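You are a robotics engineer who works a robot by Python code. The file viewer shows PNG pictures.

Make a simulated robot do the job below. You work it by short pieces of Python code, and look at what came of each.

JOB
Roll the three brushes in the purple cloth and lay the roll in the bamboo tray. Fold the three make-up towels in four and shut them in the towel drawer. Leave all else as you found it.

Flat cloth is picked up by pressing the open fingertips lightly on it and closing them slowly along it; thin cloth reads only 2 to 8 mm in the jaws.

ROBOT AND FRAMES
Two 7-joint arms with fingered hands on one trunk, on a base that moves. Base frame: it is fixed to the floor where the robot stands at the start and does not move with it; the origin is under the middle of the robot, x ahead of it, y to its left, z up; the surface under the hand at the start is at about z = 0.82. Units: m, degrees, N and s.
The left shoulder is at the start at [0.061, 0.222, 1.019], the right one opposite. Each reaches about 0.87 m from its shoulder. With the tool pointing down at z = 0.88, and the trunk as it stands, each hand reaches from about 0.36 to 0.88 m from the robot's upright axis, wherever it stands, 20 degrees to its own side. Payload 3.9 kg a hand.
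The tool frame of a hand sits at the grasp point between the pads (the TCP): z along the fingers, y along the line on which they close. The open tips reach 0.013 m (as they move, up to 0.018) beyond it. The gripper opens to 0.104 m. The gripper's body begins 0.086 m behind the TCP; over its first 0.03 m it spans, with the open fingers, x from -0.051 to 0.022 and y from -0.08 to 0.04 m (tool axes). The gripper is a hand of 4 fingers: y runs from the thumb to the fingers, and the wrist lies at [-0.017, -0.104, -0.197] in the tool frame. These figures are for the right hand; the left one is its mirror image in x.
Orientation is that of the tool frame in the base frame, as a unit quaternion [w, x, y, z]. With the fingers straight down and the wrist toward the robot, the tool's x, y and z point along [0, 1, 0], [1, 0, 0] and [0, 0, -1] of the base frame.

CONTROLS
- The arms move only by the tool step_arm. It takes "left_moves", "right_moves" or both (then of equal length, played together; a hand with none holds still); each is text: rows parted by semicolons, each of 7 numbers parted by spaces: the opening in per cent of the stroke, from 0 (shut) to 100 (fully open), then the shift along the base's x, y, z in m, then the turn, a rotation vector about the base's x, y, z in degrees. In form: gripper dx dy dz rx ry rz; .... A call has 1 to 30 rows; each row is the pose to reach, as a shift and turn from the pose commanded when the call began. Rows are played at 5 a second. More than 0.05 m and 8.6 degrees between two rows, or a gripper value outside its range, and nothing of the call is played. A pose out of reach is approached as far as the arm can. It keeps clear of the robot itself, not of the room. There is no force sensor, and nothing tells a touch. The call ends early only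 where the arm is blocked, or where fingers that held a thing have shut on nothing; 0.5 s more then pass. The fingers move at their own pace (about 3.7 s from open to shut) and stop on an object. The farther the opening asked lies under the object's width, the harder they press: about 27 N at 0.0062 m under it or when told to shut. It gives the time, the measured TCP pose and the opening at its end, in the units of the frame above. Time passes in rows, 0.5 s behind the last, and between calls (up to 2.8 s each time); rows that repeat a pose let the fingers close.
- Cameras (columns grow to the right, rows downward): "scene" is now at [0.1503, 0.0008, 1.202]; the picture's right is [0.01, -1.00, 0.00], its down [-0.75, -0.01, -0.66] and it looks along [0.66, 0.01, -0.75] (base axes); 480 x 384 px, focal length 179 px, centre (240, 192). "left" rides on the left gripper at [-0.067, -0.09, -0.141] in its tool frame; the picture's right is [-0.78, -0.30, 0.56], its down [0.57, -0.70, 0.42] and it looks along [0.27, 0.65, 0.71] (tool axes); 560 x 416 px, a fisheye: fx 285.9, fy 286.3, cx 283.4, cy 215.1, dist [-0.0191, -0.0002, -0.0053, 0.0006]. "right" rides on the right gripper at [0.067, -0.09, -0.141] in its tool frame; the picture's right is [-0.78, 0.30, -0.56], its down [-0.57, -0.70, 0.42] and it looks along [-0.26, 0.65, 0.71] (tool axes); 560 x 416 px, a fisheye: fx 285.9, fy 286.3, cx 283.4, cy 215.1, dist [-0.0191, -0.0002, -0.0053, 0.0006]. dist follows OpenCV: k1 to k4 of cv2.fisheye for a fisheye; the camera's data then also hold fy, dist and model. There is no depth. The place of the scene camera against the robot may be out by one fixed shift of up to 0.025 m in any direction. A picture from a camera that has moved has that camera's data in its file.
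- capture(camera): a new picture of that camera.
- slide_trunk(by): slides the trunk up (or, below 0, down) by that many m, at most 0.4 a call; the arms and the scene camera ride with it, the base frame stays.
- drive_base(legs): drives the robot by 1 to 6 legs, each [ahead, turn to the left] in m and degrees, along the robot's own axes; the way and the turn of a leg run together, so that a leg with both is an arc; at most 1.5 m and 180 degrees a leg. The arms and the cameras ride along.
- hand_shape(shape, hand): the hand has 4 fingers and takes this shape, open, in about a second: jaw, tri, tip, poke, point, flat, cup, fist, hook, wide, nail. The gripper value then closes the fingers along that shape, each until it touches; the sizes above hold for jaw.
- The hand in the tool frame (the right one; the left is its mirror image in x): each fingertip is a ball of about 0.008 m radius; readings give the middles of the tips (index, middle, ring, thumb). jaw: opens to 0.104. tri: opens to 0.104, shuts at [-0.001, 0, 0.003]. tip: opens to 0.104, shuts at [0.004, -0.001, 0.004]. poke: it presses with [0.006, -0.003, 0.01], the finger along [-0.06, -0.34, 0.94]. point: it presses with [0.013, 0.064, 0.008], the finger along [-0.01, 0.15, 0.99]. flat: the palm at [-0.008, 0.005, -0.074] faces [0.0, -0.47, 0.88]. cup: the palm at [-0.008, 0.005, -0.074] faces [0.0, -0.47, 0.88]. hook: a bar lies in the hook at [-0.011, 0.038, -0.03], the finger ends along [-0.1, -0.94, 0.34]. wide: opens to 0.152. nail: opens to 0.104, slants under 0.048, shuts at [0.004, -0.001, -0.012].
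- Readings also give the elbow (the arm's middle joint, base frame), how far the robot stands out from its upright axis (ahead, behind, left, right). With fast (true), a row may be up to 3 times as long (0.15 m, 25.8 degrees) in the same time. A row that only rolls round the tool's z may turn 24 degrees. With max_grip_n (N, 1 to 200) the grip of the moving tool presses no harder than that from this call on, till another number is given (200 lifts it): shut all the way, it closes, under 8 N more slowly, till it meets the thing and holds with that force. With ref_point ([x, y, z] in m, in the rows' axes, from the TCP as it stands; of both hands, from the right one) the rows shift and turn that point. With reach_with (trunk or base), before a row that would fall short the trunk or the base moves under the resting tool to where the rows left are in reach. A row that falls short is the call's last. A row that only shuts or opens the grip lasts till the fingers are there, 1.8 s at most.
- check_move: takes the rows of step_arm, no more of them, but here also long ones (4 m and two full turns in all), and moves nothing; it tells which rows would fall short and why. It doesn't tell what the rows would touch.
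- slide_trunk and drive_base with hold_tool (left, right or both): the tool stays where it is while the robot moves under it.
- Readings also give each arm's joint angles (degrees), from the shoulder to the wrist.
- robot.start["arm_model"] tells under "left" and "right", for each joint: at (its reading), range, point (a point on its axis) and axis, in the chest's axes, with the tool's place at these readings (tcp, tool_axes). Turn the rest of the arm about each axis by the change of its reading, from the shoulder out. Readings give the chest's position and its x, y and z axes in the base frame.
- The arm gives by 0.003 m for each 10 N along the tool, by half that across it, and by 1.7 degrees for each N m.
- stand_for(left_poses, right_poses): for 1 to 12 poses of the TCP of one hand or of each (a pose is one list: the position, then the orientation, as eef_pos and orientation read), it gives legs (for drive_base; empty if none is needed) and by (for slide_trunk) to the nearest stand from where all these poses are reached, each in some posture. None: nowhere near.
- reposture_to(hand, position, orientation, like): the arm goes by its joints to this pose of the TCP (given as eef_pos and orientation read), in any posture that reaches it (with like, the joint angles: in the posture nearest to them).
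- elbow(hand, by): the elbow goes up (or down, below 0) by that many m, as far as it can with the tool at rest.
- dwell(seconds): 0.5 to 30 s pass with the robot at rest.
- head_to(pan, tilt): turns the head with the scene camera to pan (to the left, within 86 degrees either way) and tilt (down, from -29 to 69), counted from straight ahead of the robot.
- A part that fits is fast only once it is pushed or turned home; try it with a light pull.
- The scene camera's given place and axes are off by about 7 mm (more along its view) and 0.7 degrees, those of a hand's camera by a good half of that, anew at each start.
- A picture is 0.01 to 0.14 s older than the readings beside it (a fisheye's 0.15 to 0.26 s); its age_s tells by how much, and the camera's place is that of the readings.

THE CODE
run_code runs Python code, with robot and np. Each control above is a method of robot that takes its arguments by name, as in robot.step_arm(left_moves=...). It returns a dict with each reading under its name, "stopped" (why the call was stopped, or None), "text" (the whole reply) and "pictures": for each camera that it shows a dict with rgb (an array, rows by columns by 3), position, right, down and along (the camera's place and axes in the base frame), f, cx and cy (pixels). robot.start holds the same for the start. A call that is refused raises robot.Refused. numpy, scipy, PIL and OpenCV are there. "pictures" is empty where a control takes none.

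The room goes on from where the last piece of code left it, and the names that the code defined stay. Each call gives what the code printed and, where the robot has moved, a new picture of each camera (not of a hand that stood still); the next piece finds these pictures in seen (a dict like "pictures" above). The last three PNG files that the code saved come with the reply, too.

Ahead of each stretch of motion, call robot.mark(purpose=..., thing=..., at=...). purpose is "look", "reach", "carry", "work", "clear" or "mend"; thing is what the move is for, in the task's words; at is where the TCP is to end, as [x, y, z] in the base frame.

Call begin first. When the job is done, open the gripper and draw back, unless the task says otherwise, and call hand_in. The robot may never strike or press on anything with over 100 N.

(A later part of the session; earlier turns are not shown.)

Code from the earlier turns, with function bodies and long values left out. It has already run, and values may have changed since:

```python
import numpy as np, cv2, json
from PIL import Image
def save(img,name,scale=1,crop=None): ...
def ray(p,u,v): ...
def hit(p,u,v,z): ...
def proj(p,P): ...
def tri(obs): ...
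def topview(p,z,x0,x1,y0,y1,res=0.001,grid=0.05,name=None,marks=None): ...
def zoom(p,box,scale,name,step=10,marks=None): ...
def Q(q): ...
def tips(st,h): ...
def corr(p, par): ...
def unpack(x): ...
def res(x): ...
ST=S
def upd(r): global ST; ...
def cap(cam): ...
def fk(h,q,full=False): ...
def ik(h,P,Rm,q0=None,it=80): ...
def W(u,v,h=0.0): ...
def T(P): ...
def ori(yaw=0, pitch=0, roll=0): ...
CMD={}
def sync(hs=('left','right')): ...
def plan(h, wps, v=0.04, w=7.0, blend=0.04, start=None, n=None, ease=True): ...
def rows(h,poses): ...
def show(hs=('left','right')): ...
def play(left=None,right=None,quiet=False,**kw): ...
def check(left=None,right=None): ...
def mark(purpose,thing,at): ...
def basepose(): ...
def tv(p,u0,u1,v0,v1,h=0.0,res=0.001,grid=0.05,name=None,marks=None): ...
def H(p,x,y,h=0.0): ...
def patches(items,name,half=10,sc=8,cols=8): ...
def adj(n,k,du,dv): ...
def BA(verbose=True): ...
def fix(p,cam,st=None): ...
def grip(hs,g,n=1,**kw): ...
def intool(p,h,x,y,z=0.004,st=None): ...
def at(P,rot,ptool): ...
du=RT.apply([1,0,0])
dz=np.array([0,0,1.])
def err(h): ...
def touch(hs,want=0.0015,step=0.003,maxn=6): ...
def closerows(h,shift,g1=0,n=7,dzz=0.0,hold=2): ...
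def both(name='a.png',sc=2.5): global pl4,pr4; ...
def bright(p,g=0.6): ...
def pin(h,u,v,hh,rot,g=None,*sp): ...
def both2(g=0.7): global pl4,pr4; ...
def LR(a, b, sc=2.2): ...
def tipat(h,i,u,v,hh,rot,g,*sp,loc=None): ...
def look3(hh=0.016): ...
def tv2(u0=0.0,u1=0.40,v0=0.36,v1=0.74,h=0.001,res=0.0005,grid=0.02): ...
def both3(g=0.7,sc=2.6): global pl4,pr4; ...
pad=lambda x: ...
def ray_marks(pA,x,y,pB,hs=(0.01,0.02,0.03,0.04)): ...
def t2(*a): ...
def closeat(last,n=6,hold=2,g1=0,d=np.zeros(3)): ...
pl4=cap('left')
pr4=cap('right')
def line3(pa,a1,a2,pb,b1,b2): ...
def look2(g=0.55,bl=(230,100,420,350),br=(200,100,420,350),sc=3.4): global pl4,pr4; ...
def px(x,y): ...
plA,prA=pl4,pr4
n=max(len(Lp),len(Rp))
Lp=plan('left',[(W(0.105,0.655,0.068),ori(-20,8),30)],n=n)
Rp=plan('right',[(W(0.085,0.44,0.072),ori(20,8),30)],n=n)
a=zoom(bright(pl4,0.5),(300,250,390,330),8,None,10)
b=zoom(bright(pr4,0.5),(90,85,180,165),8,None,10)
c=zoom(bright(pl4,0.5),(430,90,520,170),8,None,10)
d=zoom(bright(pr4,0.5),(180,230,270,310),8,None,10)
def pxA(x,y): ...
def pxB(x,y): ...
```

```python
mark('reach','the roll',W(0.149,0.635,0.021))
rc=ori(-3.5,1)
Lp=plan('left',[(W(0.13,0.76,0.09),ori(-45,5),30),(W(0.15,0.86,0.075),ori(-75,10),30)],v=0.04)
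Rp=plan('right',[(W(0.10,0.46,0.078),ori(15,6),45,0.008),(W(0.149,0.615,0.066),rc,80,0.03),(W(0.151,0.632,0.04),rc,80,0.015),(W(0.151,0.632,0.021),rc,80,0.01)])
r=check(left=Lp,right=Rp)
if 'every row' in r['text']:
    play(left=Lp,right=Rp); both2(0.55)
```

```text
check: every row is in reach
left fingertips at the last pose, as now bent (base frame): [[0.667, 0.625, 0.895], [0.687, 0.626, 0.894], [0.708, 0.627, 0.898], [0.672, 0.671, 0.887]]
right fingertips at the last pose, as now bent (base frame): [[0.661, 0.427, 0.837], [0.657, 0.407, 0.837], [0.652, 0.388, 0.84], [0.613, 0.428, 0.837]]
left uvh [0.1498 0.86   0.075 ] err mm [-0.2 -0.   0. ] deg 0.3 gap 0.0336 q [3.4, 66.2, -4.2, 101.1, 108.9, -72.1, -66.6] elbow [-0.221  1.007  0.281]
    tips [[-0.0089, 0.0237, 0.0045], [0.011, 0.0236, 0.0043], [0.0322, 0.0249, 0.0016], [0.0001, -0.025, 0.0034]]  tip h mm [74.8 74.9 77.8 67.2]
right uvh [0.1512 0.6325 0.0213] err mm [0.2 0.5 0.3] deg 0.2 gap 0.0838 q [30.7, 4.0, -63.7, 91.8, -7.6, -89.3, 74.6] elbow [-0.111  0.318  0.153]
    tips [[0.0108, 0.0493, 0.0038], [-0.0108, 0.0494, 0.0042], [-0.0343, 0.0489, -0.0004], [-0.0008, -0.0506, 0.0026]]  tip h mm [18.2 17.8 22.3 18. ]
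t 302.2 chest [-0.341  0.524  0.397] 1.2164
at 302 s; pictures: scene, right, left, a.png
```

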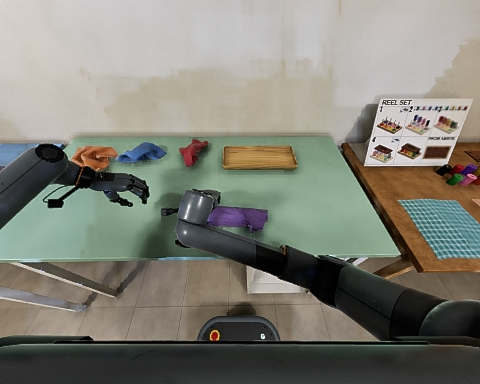

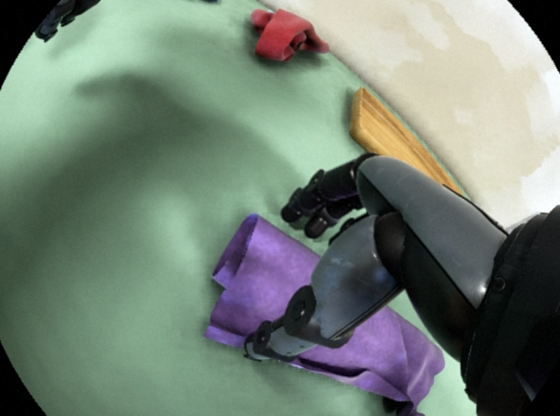

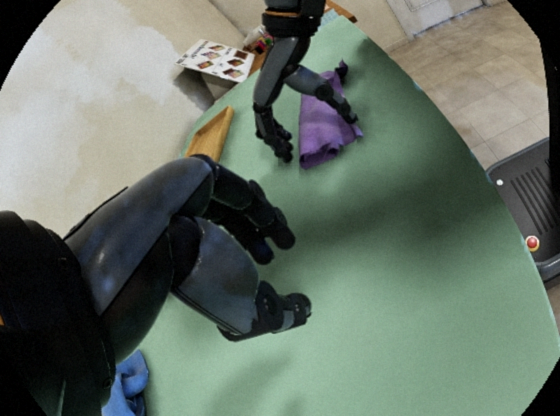

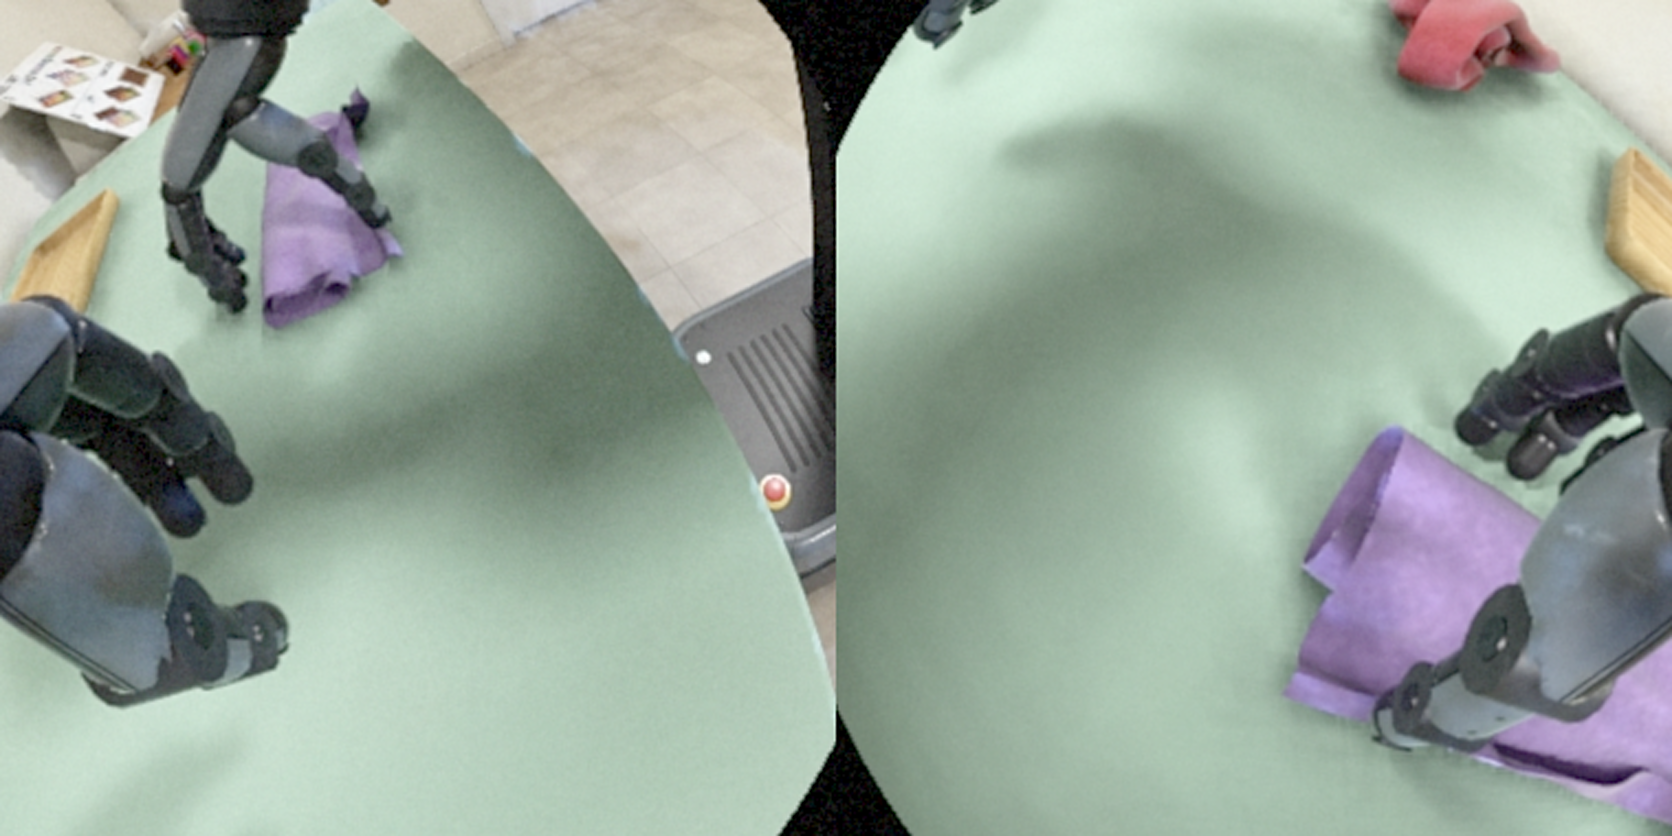

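```python
look2(0.5,bl=(270,50,380,180),br=(190,270,450,416),sc=3.8)
a=zoom(bright(pl4,0.5),(280,120,380,180),8,None,10); b=zoom(bright(pr4,0.5),(190,280,420,416),4,None,20)
hh=max(a.shape[0],b.shape[0]); pad=lambda x:np.pad(x,((0,hh-x.shape[0]),(0,0),(0,0)))
Image.fromarray(np.hstack([pad(a),pad(b)])).save('z.png')
tp=T(tips(ST,'right')); print(tp.round(4))
tv(bright(pr4,0.55),0.06,0.22,0.44,0.70,h=0.010,res=0.00025,grid=0.01,name='t0.png')
```

```text
[[0.2011 0.6403 0.0182]
 [0.1998 0.6187 0.0178]
 [0.1978 0.5953 0.0223]
 [0.1006 0.6349 0.018 ]]
at 302 s; pictures: z.png, t0.png
```

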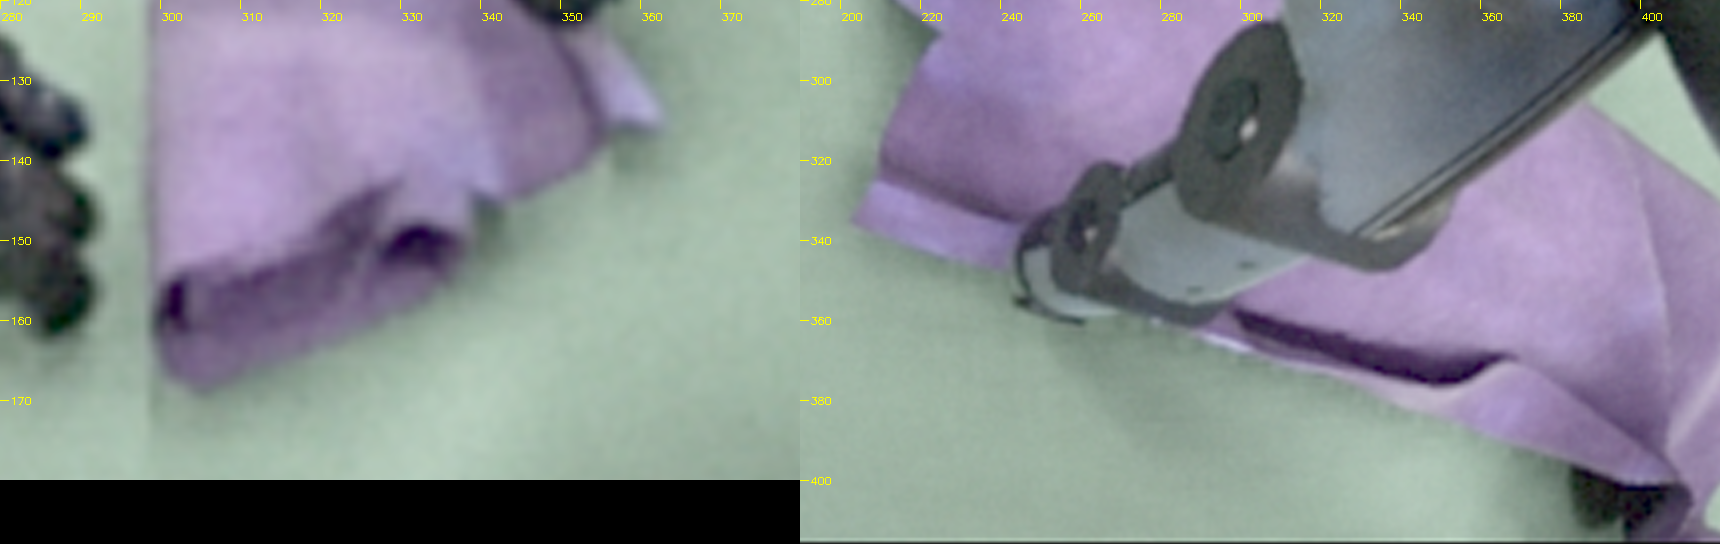

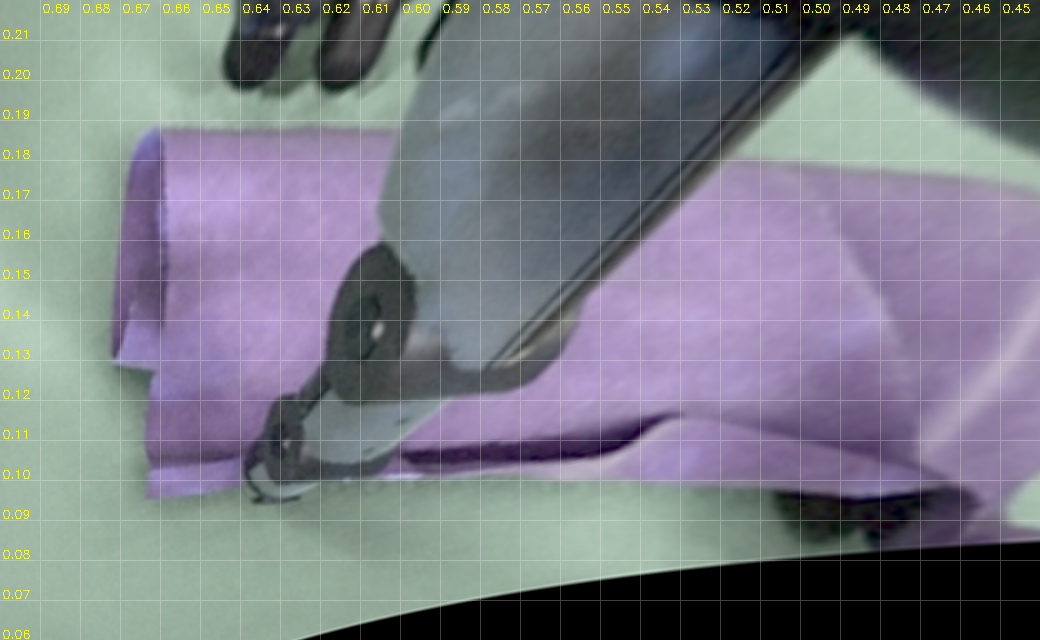

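```python
mark('mend','outer hem of the purple cloth',W(0.148,0.555,0.02))
TH_=np.array(ST['right_fingertips'][3])
pts=[(0.113,0.628,0.018),(0.112,0.58,0.017),(0.109,0.53,0.0165),(0.104,0.485,0.016),(0.096,0.472,0.016),(0.095,0.50,0.0155),(0.099,0.56,0.016)]
Rp=plan('right',[tipat('right',3,u,v,h,rc,80,loc=TH_) for u,v,h in pts],v=0.016)
print(len(Rp)); play(right=Rp)
pr4=cap('right'); pl4=cap('left')
a=zoom(bright(pl4,0.5),(280,40,400,180),5,None,10); b=zoom(bright(pr4,0.5),(90,160,420,416),2.8,None,20)
hh=max(a.shape[0],b.shape[0]); pad=lambda x:np.pad(x,((0,hh-x.shape[0]),(0,0),(0,0)))
Image.fromarray(np.hstack([pad(a),pad(b)])).save('z.png')
tv(bright(pr4,0.55),0.05,0.22,0.39,0.70,h=0.010,res=0.00025,grid=0.01,name='t0.png')
```

```text
18
right uvh [0.1496 0.5575 0.0192] err mm [ 0.1 -0.2 -0.3] deg 0.1 gap 0.0838 q [25.8, 16.5, -61.6, 104.3, -5.7, -88.1, 72.3] elbow [-0.127  0.25   0.148]
    tips [[0.0108, 0.0493, 0.0038], [-0.0108, 0.0494, 0.0042], [-0.0343, 0.0489, -0.0004], [-0.0008, -0.0506, 0.0026]]  tip h mm [16.3 15.8 20.4 15.7]
t 306.3 chest [-0.341  0.523  0.398] 1.2166
at 306 s; pictures: scene, right, z.png, t0.png
```

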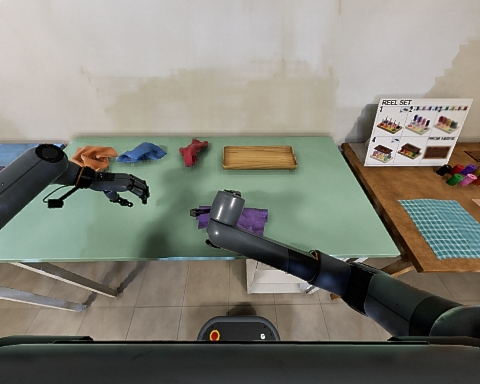

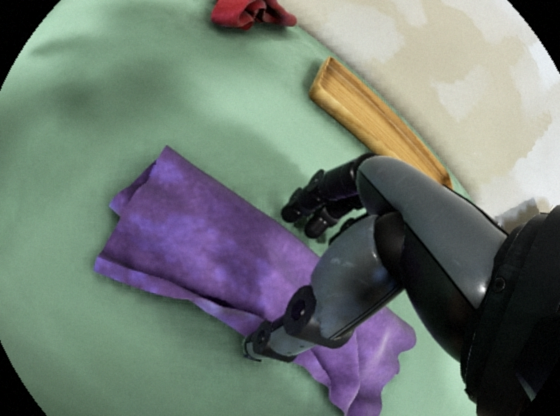

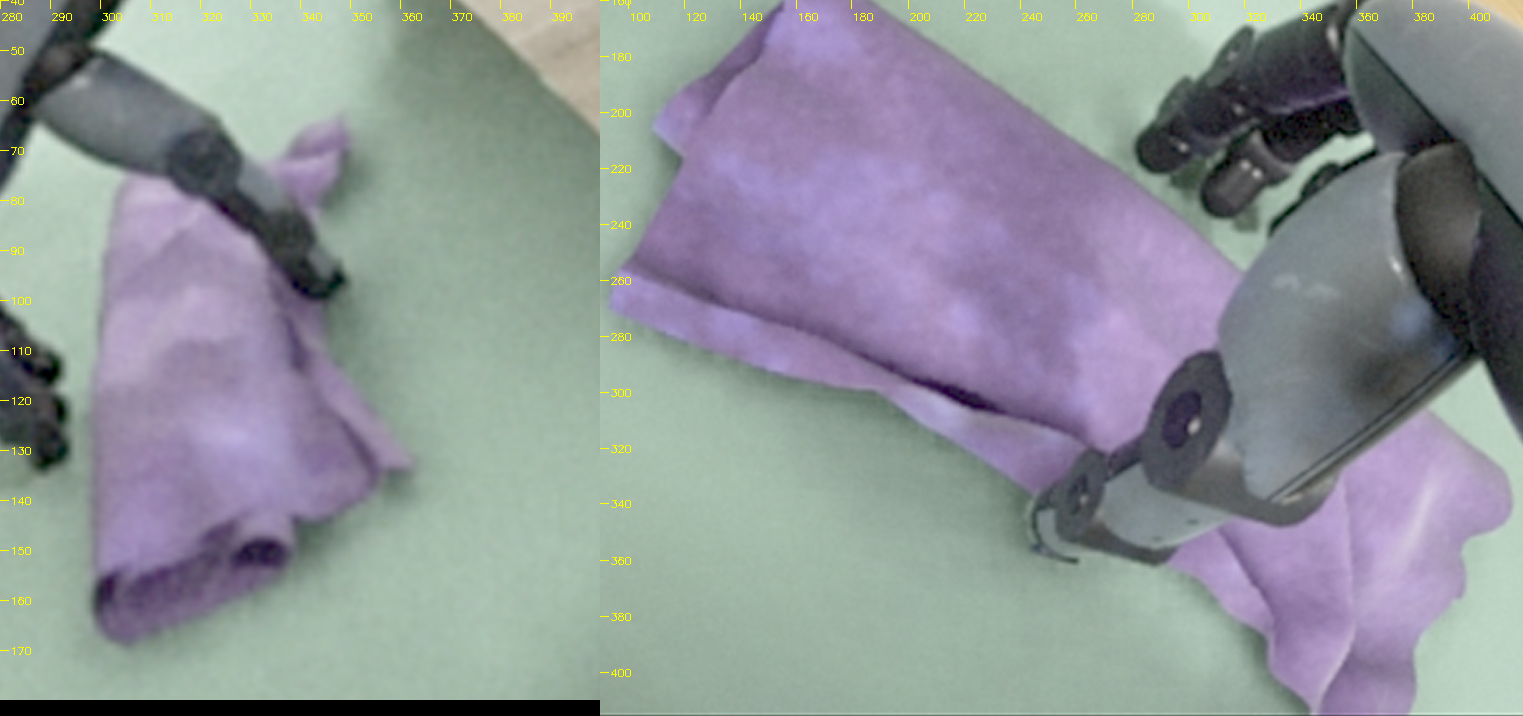

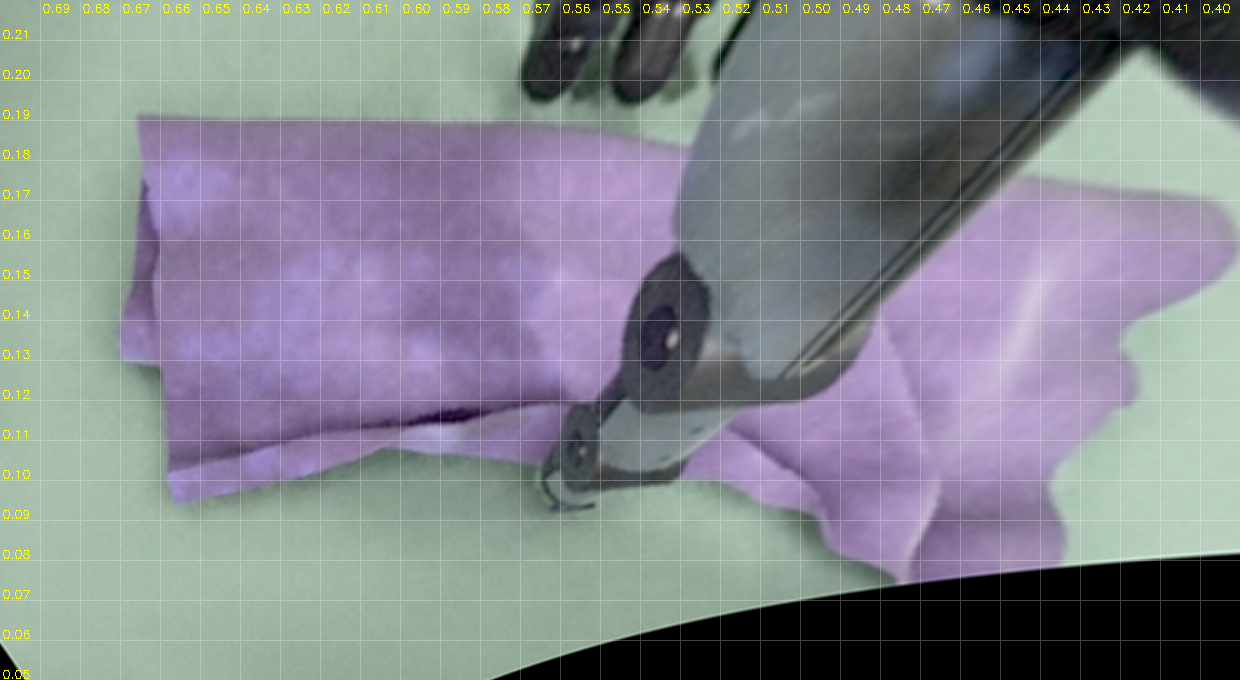

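```python
mark('mend','outer hem of the purple cloth',W(0.075,0.445,0.07))
Rp=plan('right',[(W(0.148,0.555,0.06),None,75,0.02),(W(0.085,0.43,0.07),ori(15,3),28,0.03)])
play(right=Rp,quiet=True)
upd(robot.hand_shape(shape='point',hand='left')); CMD['left']=(CMD['left'][0],CMD['left'][1],100)
IDL=np.array([-0.013,0.0621,0.0008]); l0=ori(-60,-5,0)
Lp=plan('left',[tipat('left',0,0.115,0.585,0.075,l0,100,loc=IDL)])
play(left=Lp)
look2(0.5,bl=(240,60,460,330),br=(120,130,370,340),sc=3.3); tv2(0.03,0.2,0.39,0.69,h=0.012,res=0.0004,grid=0.02)
```

```text
left uvh [0.0953 0.6445 0.0815] err mm [-0.1 -0.5  0.3] deg 0.2 gap 0.0 q [14.9, 59.8, -34.2, 134.9, 57.4, -66.2, 0.5] elbow [-0.177  0.981  0.252]
    tips [[-0.0131, 0.0628, 0.0001], [0.0106, -0.0073, -0.0557], [0.03, -0.01, -0.0608], [-0.0183, 0.0303, -0.0268]]  tip h mm [ 76.2 137.6 142.9 105.7]
t 312.3 chest [-0.341  0.523  0.398] 1.2166
at 312 s; pictures: scene, right, left, z.png, t0.png
```

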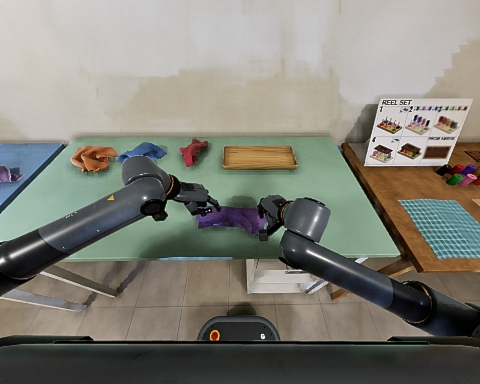

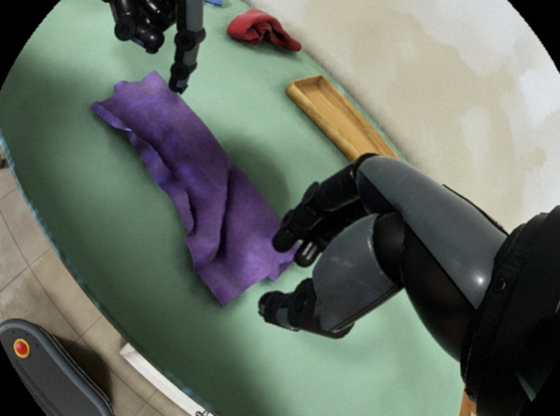

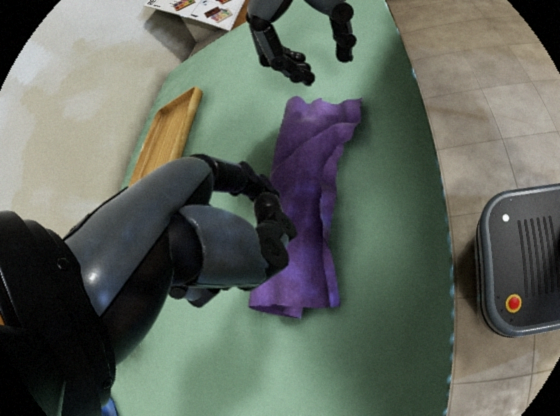

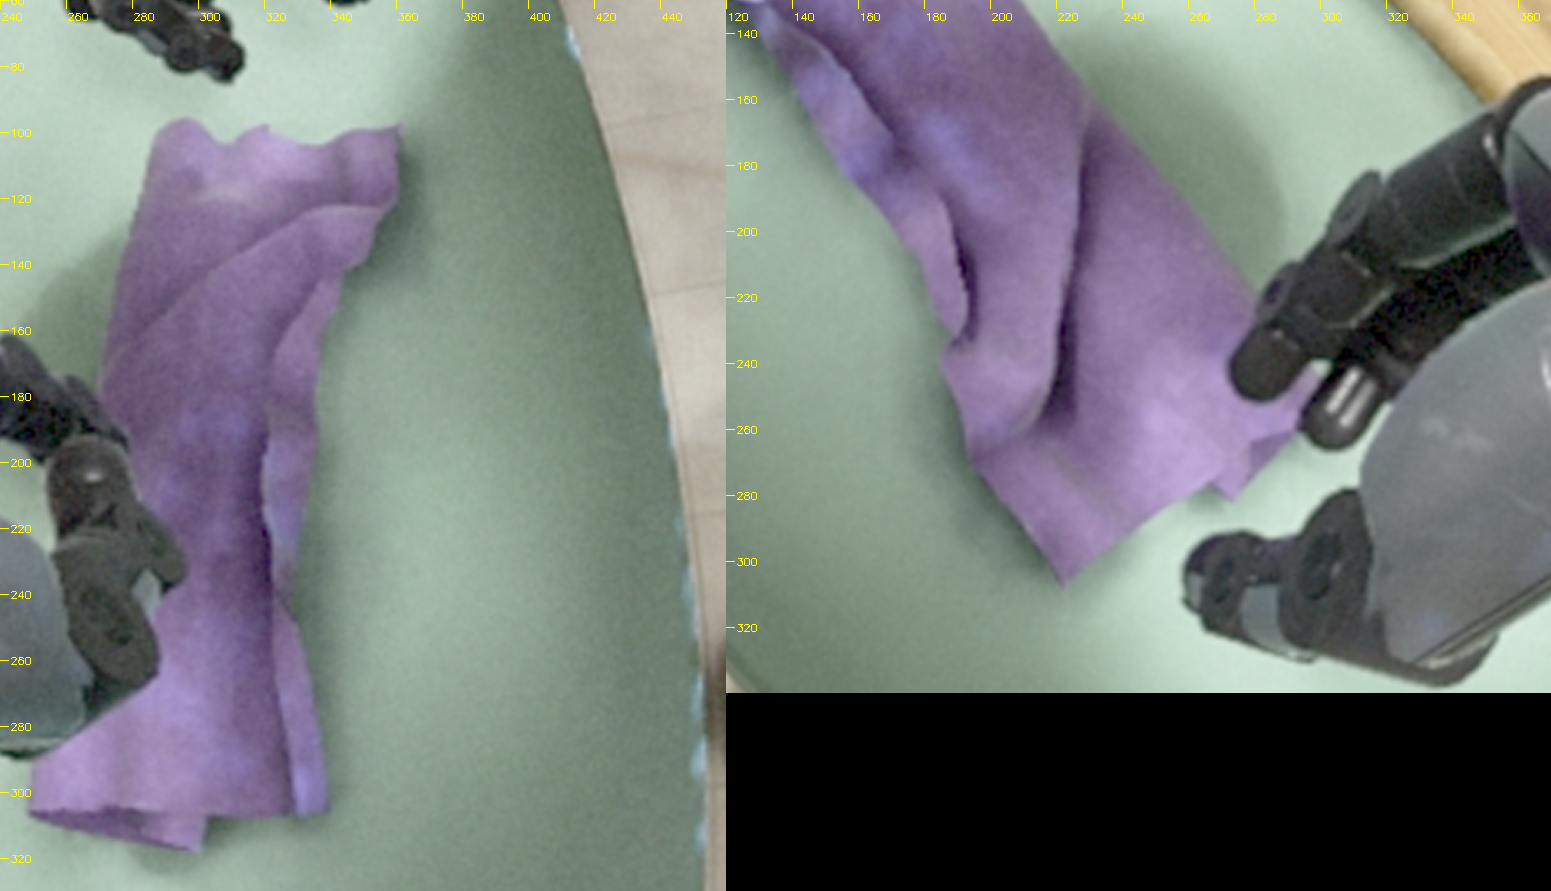

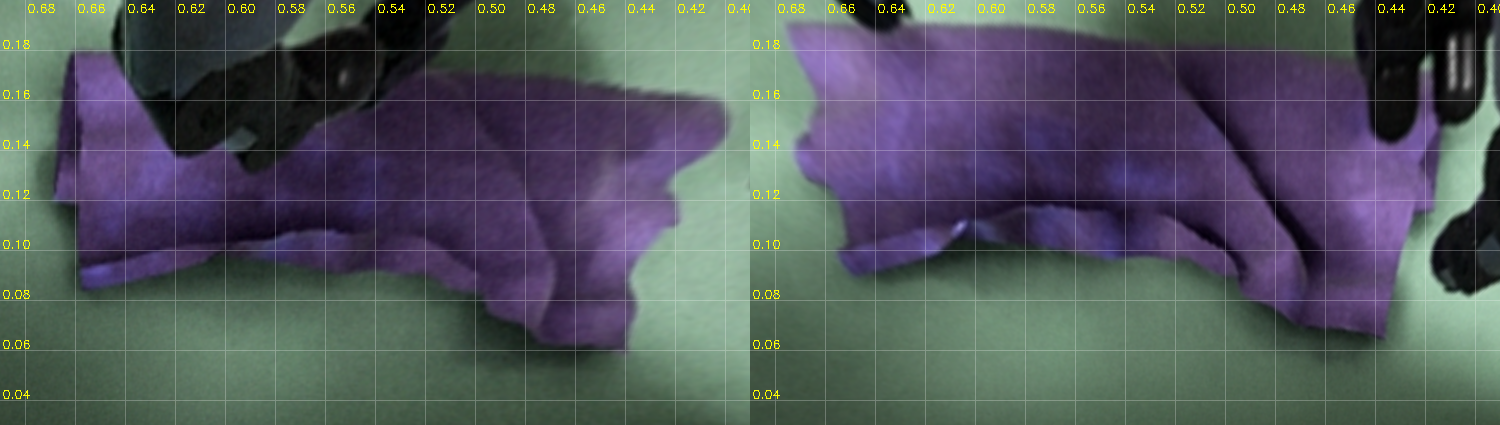

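```python
IDL=np.array(ST['left_fingertips'][0])
mark('mend','outer hem of the purple cloth',W(0.09,0.56,0.02))
Lp=plan('left',[tipat('left',0,0.103,0.50,0.045,l0,100,0.025,loc=IDL),tipat('left',0,0.104,0.494,0.022,l0,100,0.01,loc=IDL),tipat('left',0,0.105,0.497,0.0118,l0,100,0.006,loc=IDL),tipat('left',0,0.105,0.515,0.0118,l0,100,0.006,loc=IDL)])
Rp=plan('right',[(W(0.085,0.385,0.07),ori(25,3),28,0.015)])
r=check(left=Lp,right=Rp)
if 'every row' in r['text']:
    play(left=Lp,right=Rp)
    look2(0.5,bl=(240,120,400,400),br=(100,60,290,260),sc=3.6)
```

```text
check: every row is in reach
left fingertips at the last pose, as now bent (base frame): [[0.572, 0.315, 0.831], [0.572, 0.384, 0.893], [0.589, 0.394, 0.898], [0.557, 0.342, 0.861]]
right fingertips at the last pose, as now bent (base frame): [[0.55, 0.205, 0.886], [0.555, 0.186, 0.886], [0.561, 0.167, 0.891], [0.509, 0.184, 0.885]]
left uvh [0.0856 0.5754 0.0171] err mm [ 0.6 -0.3 -0.3] deg 0.3 gap 0.0 q [17.7, 47.5, -49.3, 127.2, 40.5, -63.8, 5.9] elbow [-0.161  0.936  0.204]
    tips [[-0.0131, 0.0628, 0.0001], [0.0106, -0.0073, -0.0557], [0.03, -0.01, -0.0608], [-0.0183, 0.0303, -0.0268]]  tip h mm [11.9 73.2 78.5 41.4]
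right uvh [0.0855 0.3855 0.0703] err mm [0.5 0.5 0.3] deg 0.2 gap 0.0292 q [4.0, 60.5, -41.5, 140.5, 17.8, -61.3, 43.4] elbow [-0.239  0.057  0.24 ]
    tips [[0.0087, 0.0224, 0.0043], [-0.0107, 0.0218, 0.0041], [-0.0315, 0.0231, 0.0002], [-0.0006, -0.0222, 0.003]]  tip h mm [67.2 67.4 71.3 66.1]
t 315.1 chest [-0.341  0.523  0.398] 1.2168
at 315 s; pictures: scene, right, left, z.png
```

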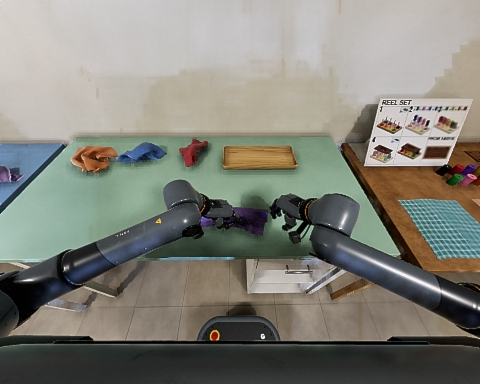

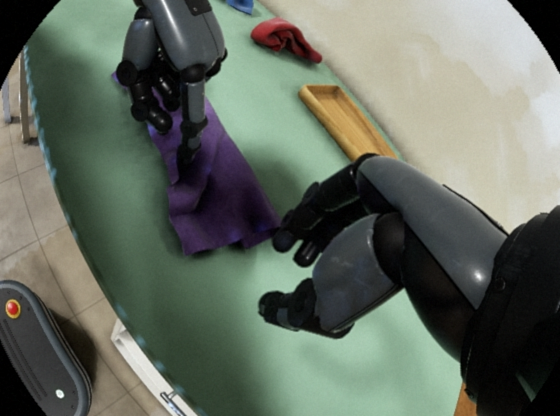

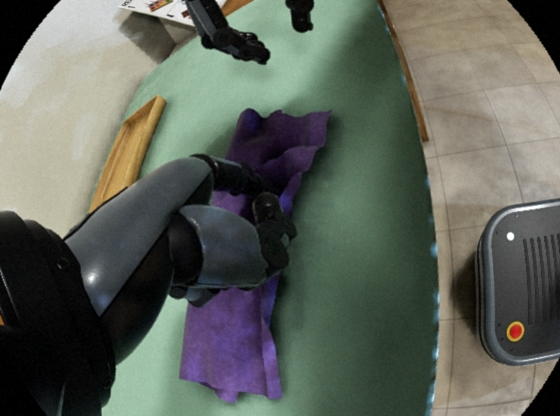

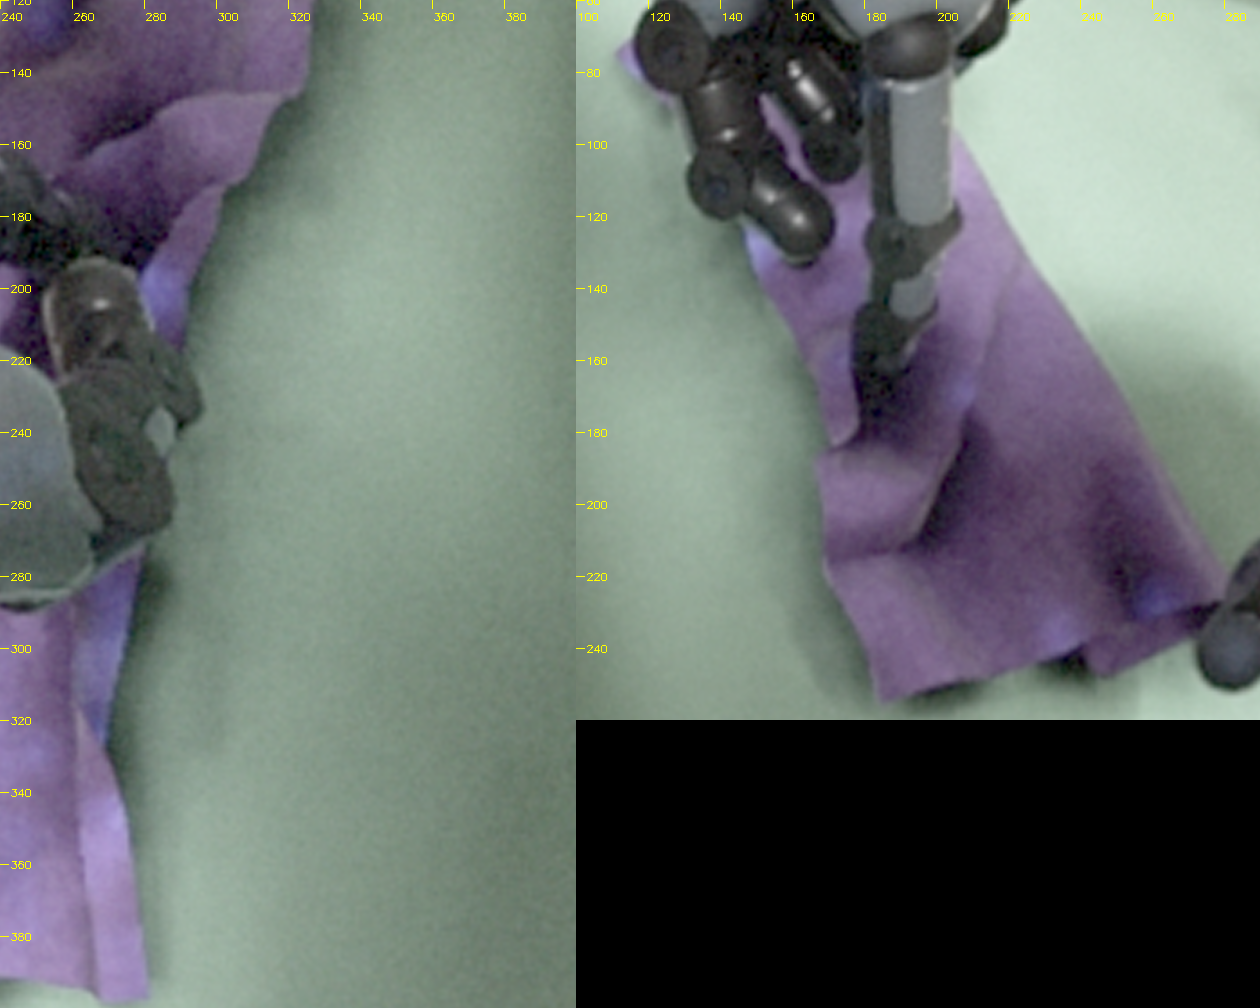

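```python
pts=[(0.098,0.524),(0.093,0.528),(0.101,0.545),(0.096,0.562),(0.103,0.58),(0.098,0.598),(0.102,0.62),(0.096,0.645),(0.092,0.675)]
Lp=plan('left',[tipat('left',0,u,v,0.0118,l0,100,loc=IDL) for u,v in pts]+[tipat('left',0,0.09,0.70,0.045,l0,100,0.02,loc=IDL)],v=0.009)
print(len(Lp)); play(left=Lp)
look2(0.5,bl=(240,40,420,260),br=(80,50,290,270),sc=3.8); tv2(0.03,0.2,0.39,0.69,h=0.008,res=0.0004,grid=0.02)
```

```text
23
left uvh [0.0706 0.761  0.0506] err mm [0.6 0.2 0. ] deg 0.1 gap 0.0 q [-2.8, 83.1, -22.6, 134.5, 75.3, -46.1, -15.9] elbow [-0.243  1.031  0.351]
    tips [[-0.0131, 0.0628, 0.0001], [0.0106, -0.0073, -0.0557], [0.03, -0.01, -0.0608], [-0.0183, 0.0303, -0.0268]]  tip h mm [ 45.1 106.7 112.1  74.7]
t 320.1 chest [-0.341  0.523  0.398] 1.2168
at 320 s; pictures: scene, left, z.png, t0.png
```

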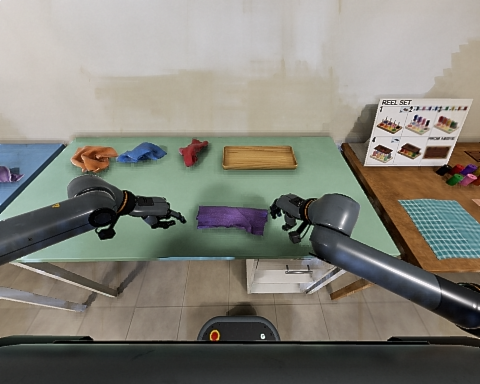

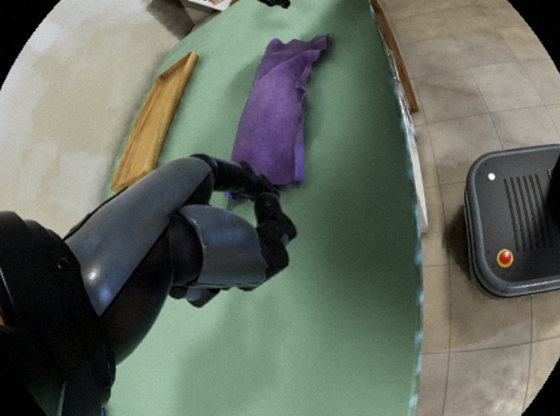

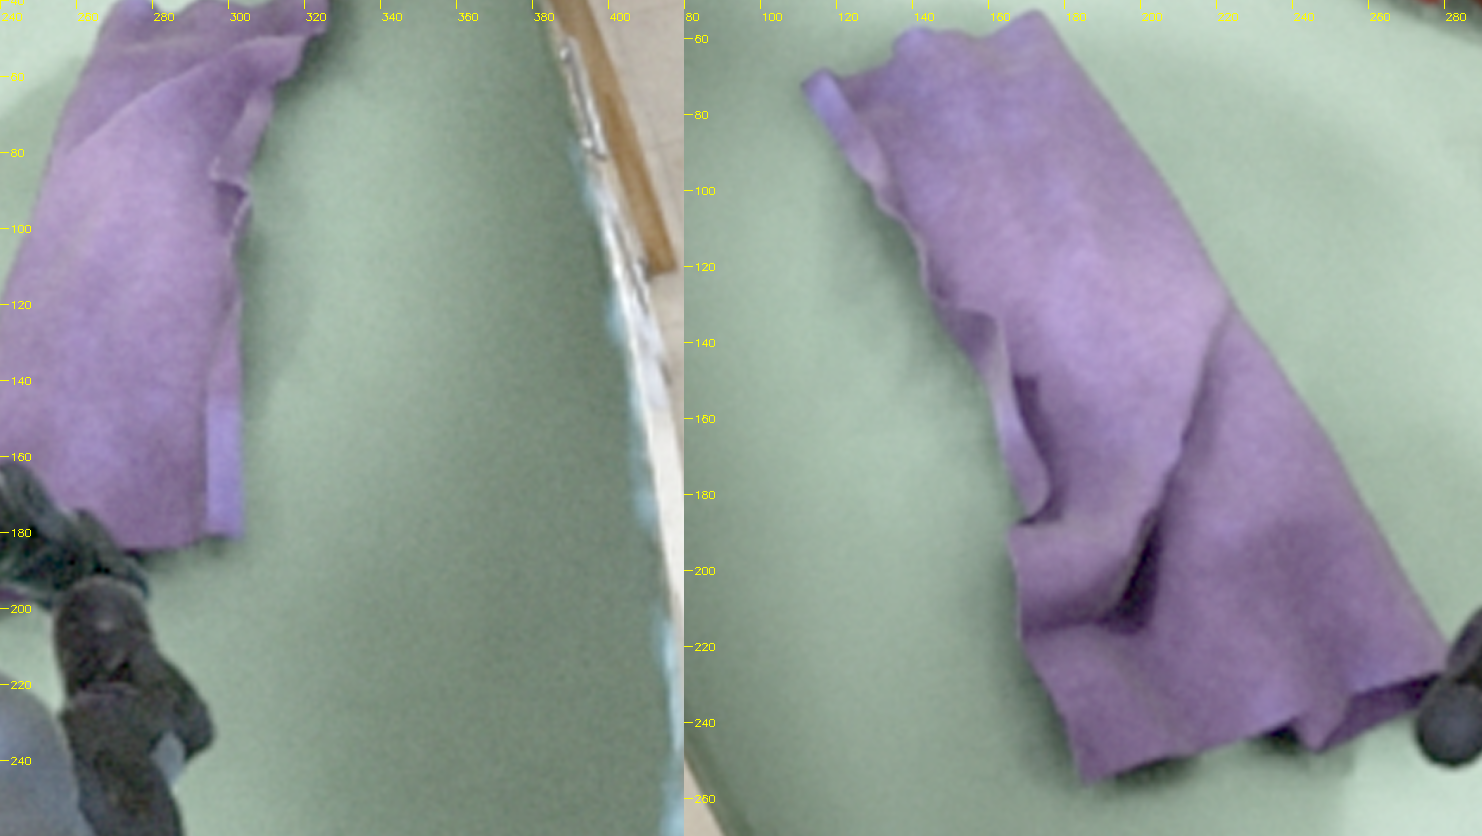

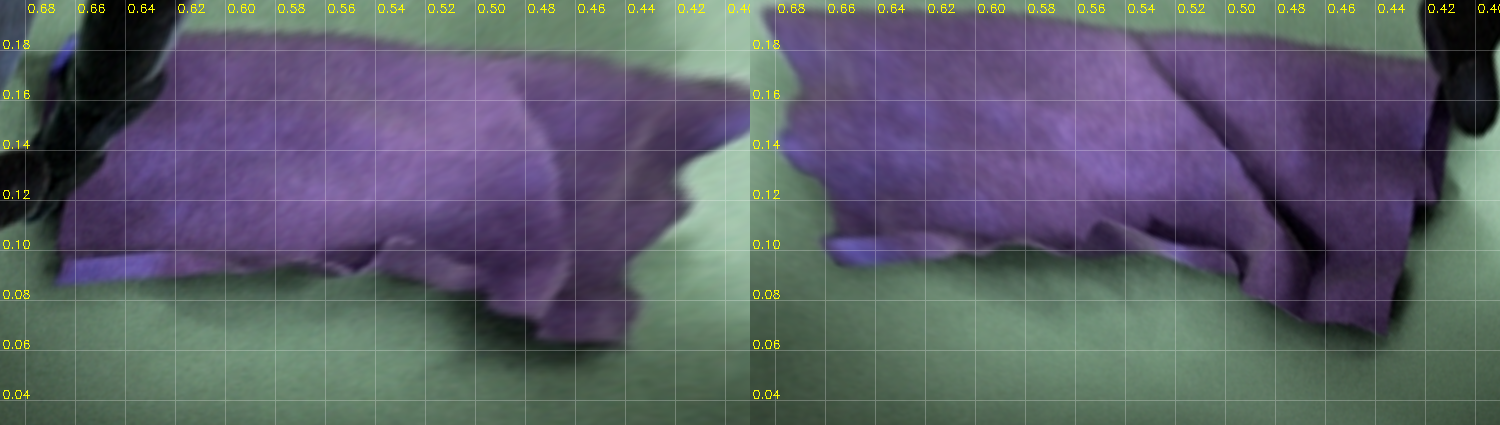

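```python
mark('reach','the roll',W(0.157,0.556,0.0205))
rc=ori(-3,0.5)
Rp=plan('right',[(W(0.13,0.50,0.075),ori(5,1),70,0.03),(W(0.158,0.556,0.052),rc,76,0.02),(W(0.158,0.556,0.0205),rc,76,0.01)])
Lp=plan('left',[(W(0.13,0.83,0.06),ori(-72,10,0),100,0.02)])
play(left=Lp,right=Rp)
pr4=cap('right'); zoom(bright(pr4,0.5),(90,140,420,416),3.5,'z.png',20); print(T(tips(ST,'right')).round(4))
```

```text
left uvh [0.1303 0.8294 0.0602] err mm [ 0.3 -0.6  0.2] deg 0.3 gap 0.0 q [-0.4, 74.6, -10.8, 108.9, 113.4, -57.9, -64.4] elbow [-0.235  1.022  0.316]
    tips [[-0.0131, 0.0628, 0.0001], [0.0106, -0.0073, -0.0557], [0.03, -0.01, -0.0608], [-0.0183, 0.0303, -0.0268]]  tip h mm [ 71.2 113.7 118.3  91.9]
right uvh [0.1578 0.5557 0.021 ] err mm [-0.2 -0.3  0.5] deg 0.2 gap 0.0781 q [27.6, 17.3, -61.5, 103.7, -3.5, -87.5, 72.4] elbow [-0.119  0.248  0.154]
    tips [[0.0112, 0.0462, 0.0032], [-0.0111, 0.0466, 0.0041], [-0.0336, 0.0472, 0.0001], [-0.0004, -0.048, 0.0028]]  tip h mm [18.2 17.3 21.3 17.8]
t 323.2 chest [-0.341  0.523  0.398] 1.2172
[[0.2046 0.5643 0.0182]
 [0.2037 0.542  0.0173]
 [0.203  0.5195 0.0213]
 [0.1099 0.558  0.0178]]
at 323 s; pictures: scene, right, left, z.png
```

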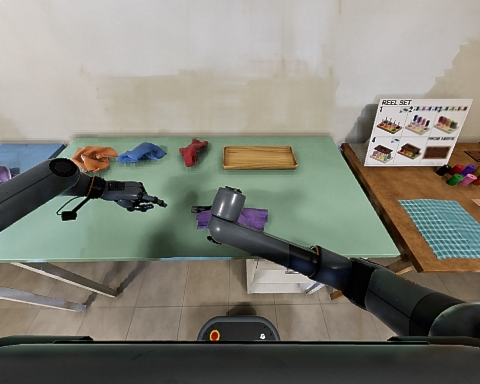

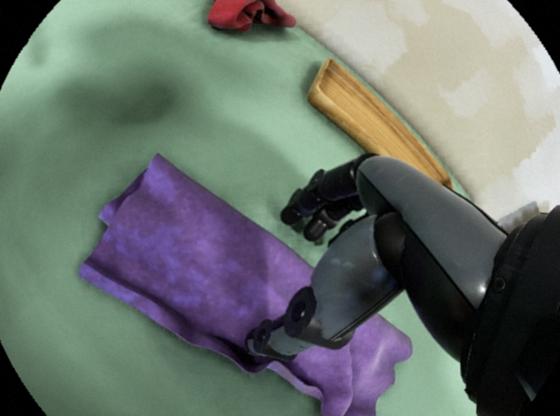

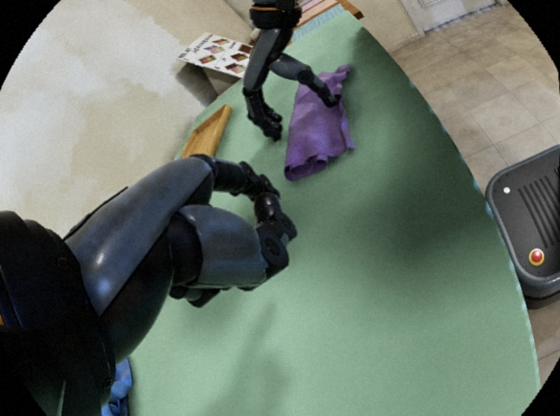

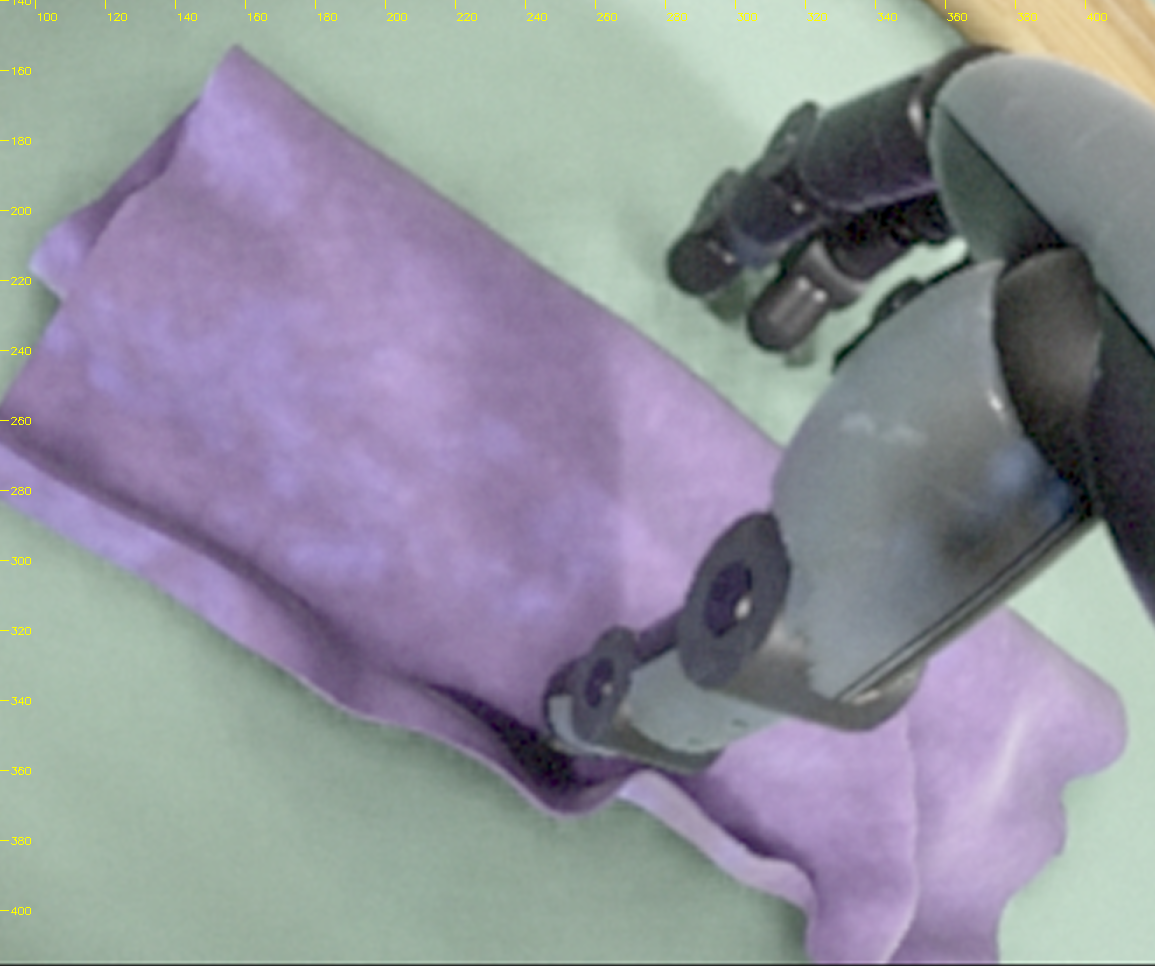

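```python
p,r_,g=CMD['right']
Rp=[(p-0.001*dz-0.001*du*i,r_,g_) for i,g_ in enumerate([70,63,56,50,44,38])]
play(right=Rp,max_grip_n=11)
mark('carry','the roll to the bamboo tray',W(0.20,0.55,0.07))
gp=ST['right_finger_gap']
if gp>0.04:
    Rp=plan('right',[(CMD['right'][0]+0.015*dz,None,38,0.006),(W(0.19,0.55,0.07),ori(-1,15),38,0.015)])
    play(right=Rp)
pr4=cap('right'); pl4=cap('left')
a=zoom(bright(pl4,0.5),(230,20,390,190),5,None,10); b=zoom(bright(pr4,0.5),(70,130,430,416),2.6,None,20)
hh=max(a.shape[0],b.shape[0]); pad=lambda x:np.pad(x,((0,hh-x.shape[0]),(0,0),(0,0)))
Image.fromarray(np.hstack([pad(a),pad(b)])).save('z.png')
```

```text
right uvh [0.1533 0.5554 0.0197] err mm [ 0.3 -0.6  0.2] deg 0.2 gap 0.0397 q [27.0, 17.5, -61.9, 104.3, -4.0, -87.8, 72.6] elbow [-0.122  0.247  0.153]
    tips [[0.0092, 0.0288, 0.0039], [-0.0106, 0.0286, 0.0043], [-0.0322, 0.0247, 0.0014], [-0.0008, -0.0287, 0.003]]  tip h mm [16.1 15.7 18.6 16.4]
t 325.5 chest [-0.341  0.523  0.398] 1.2173
at 326 s; pictures: scene, right, z.png
```

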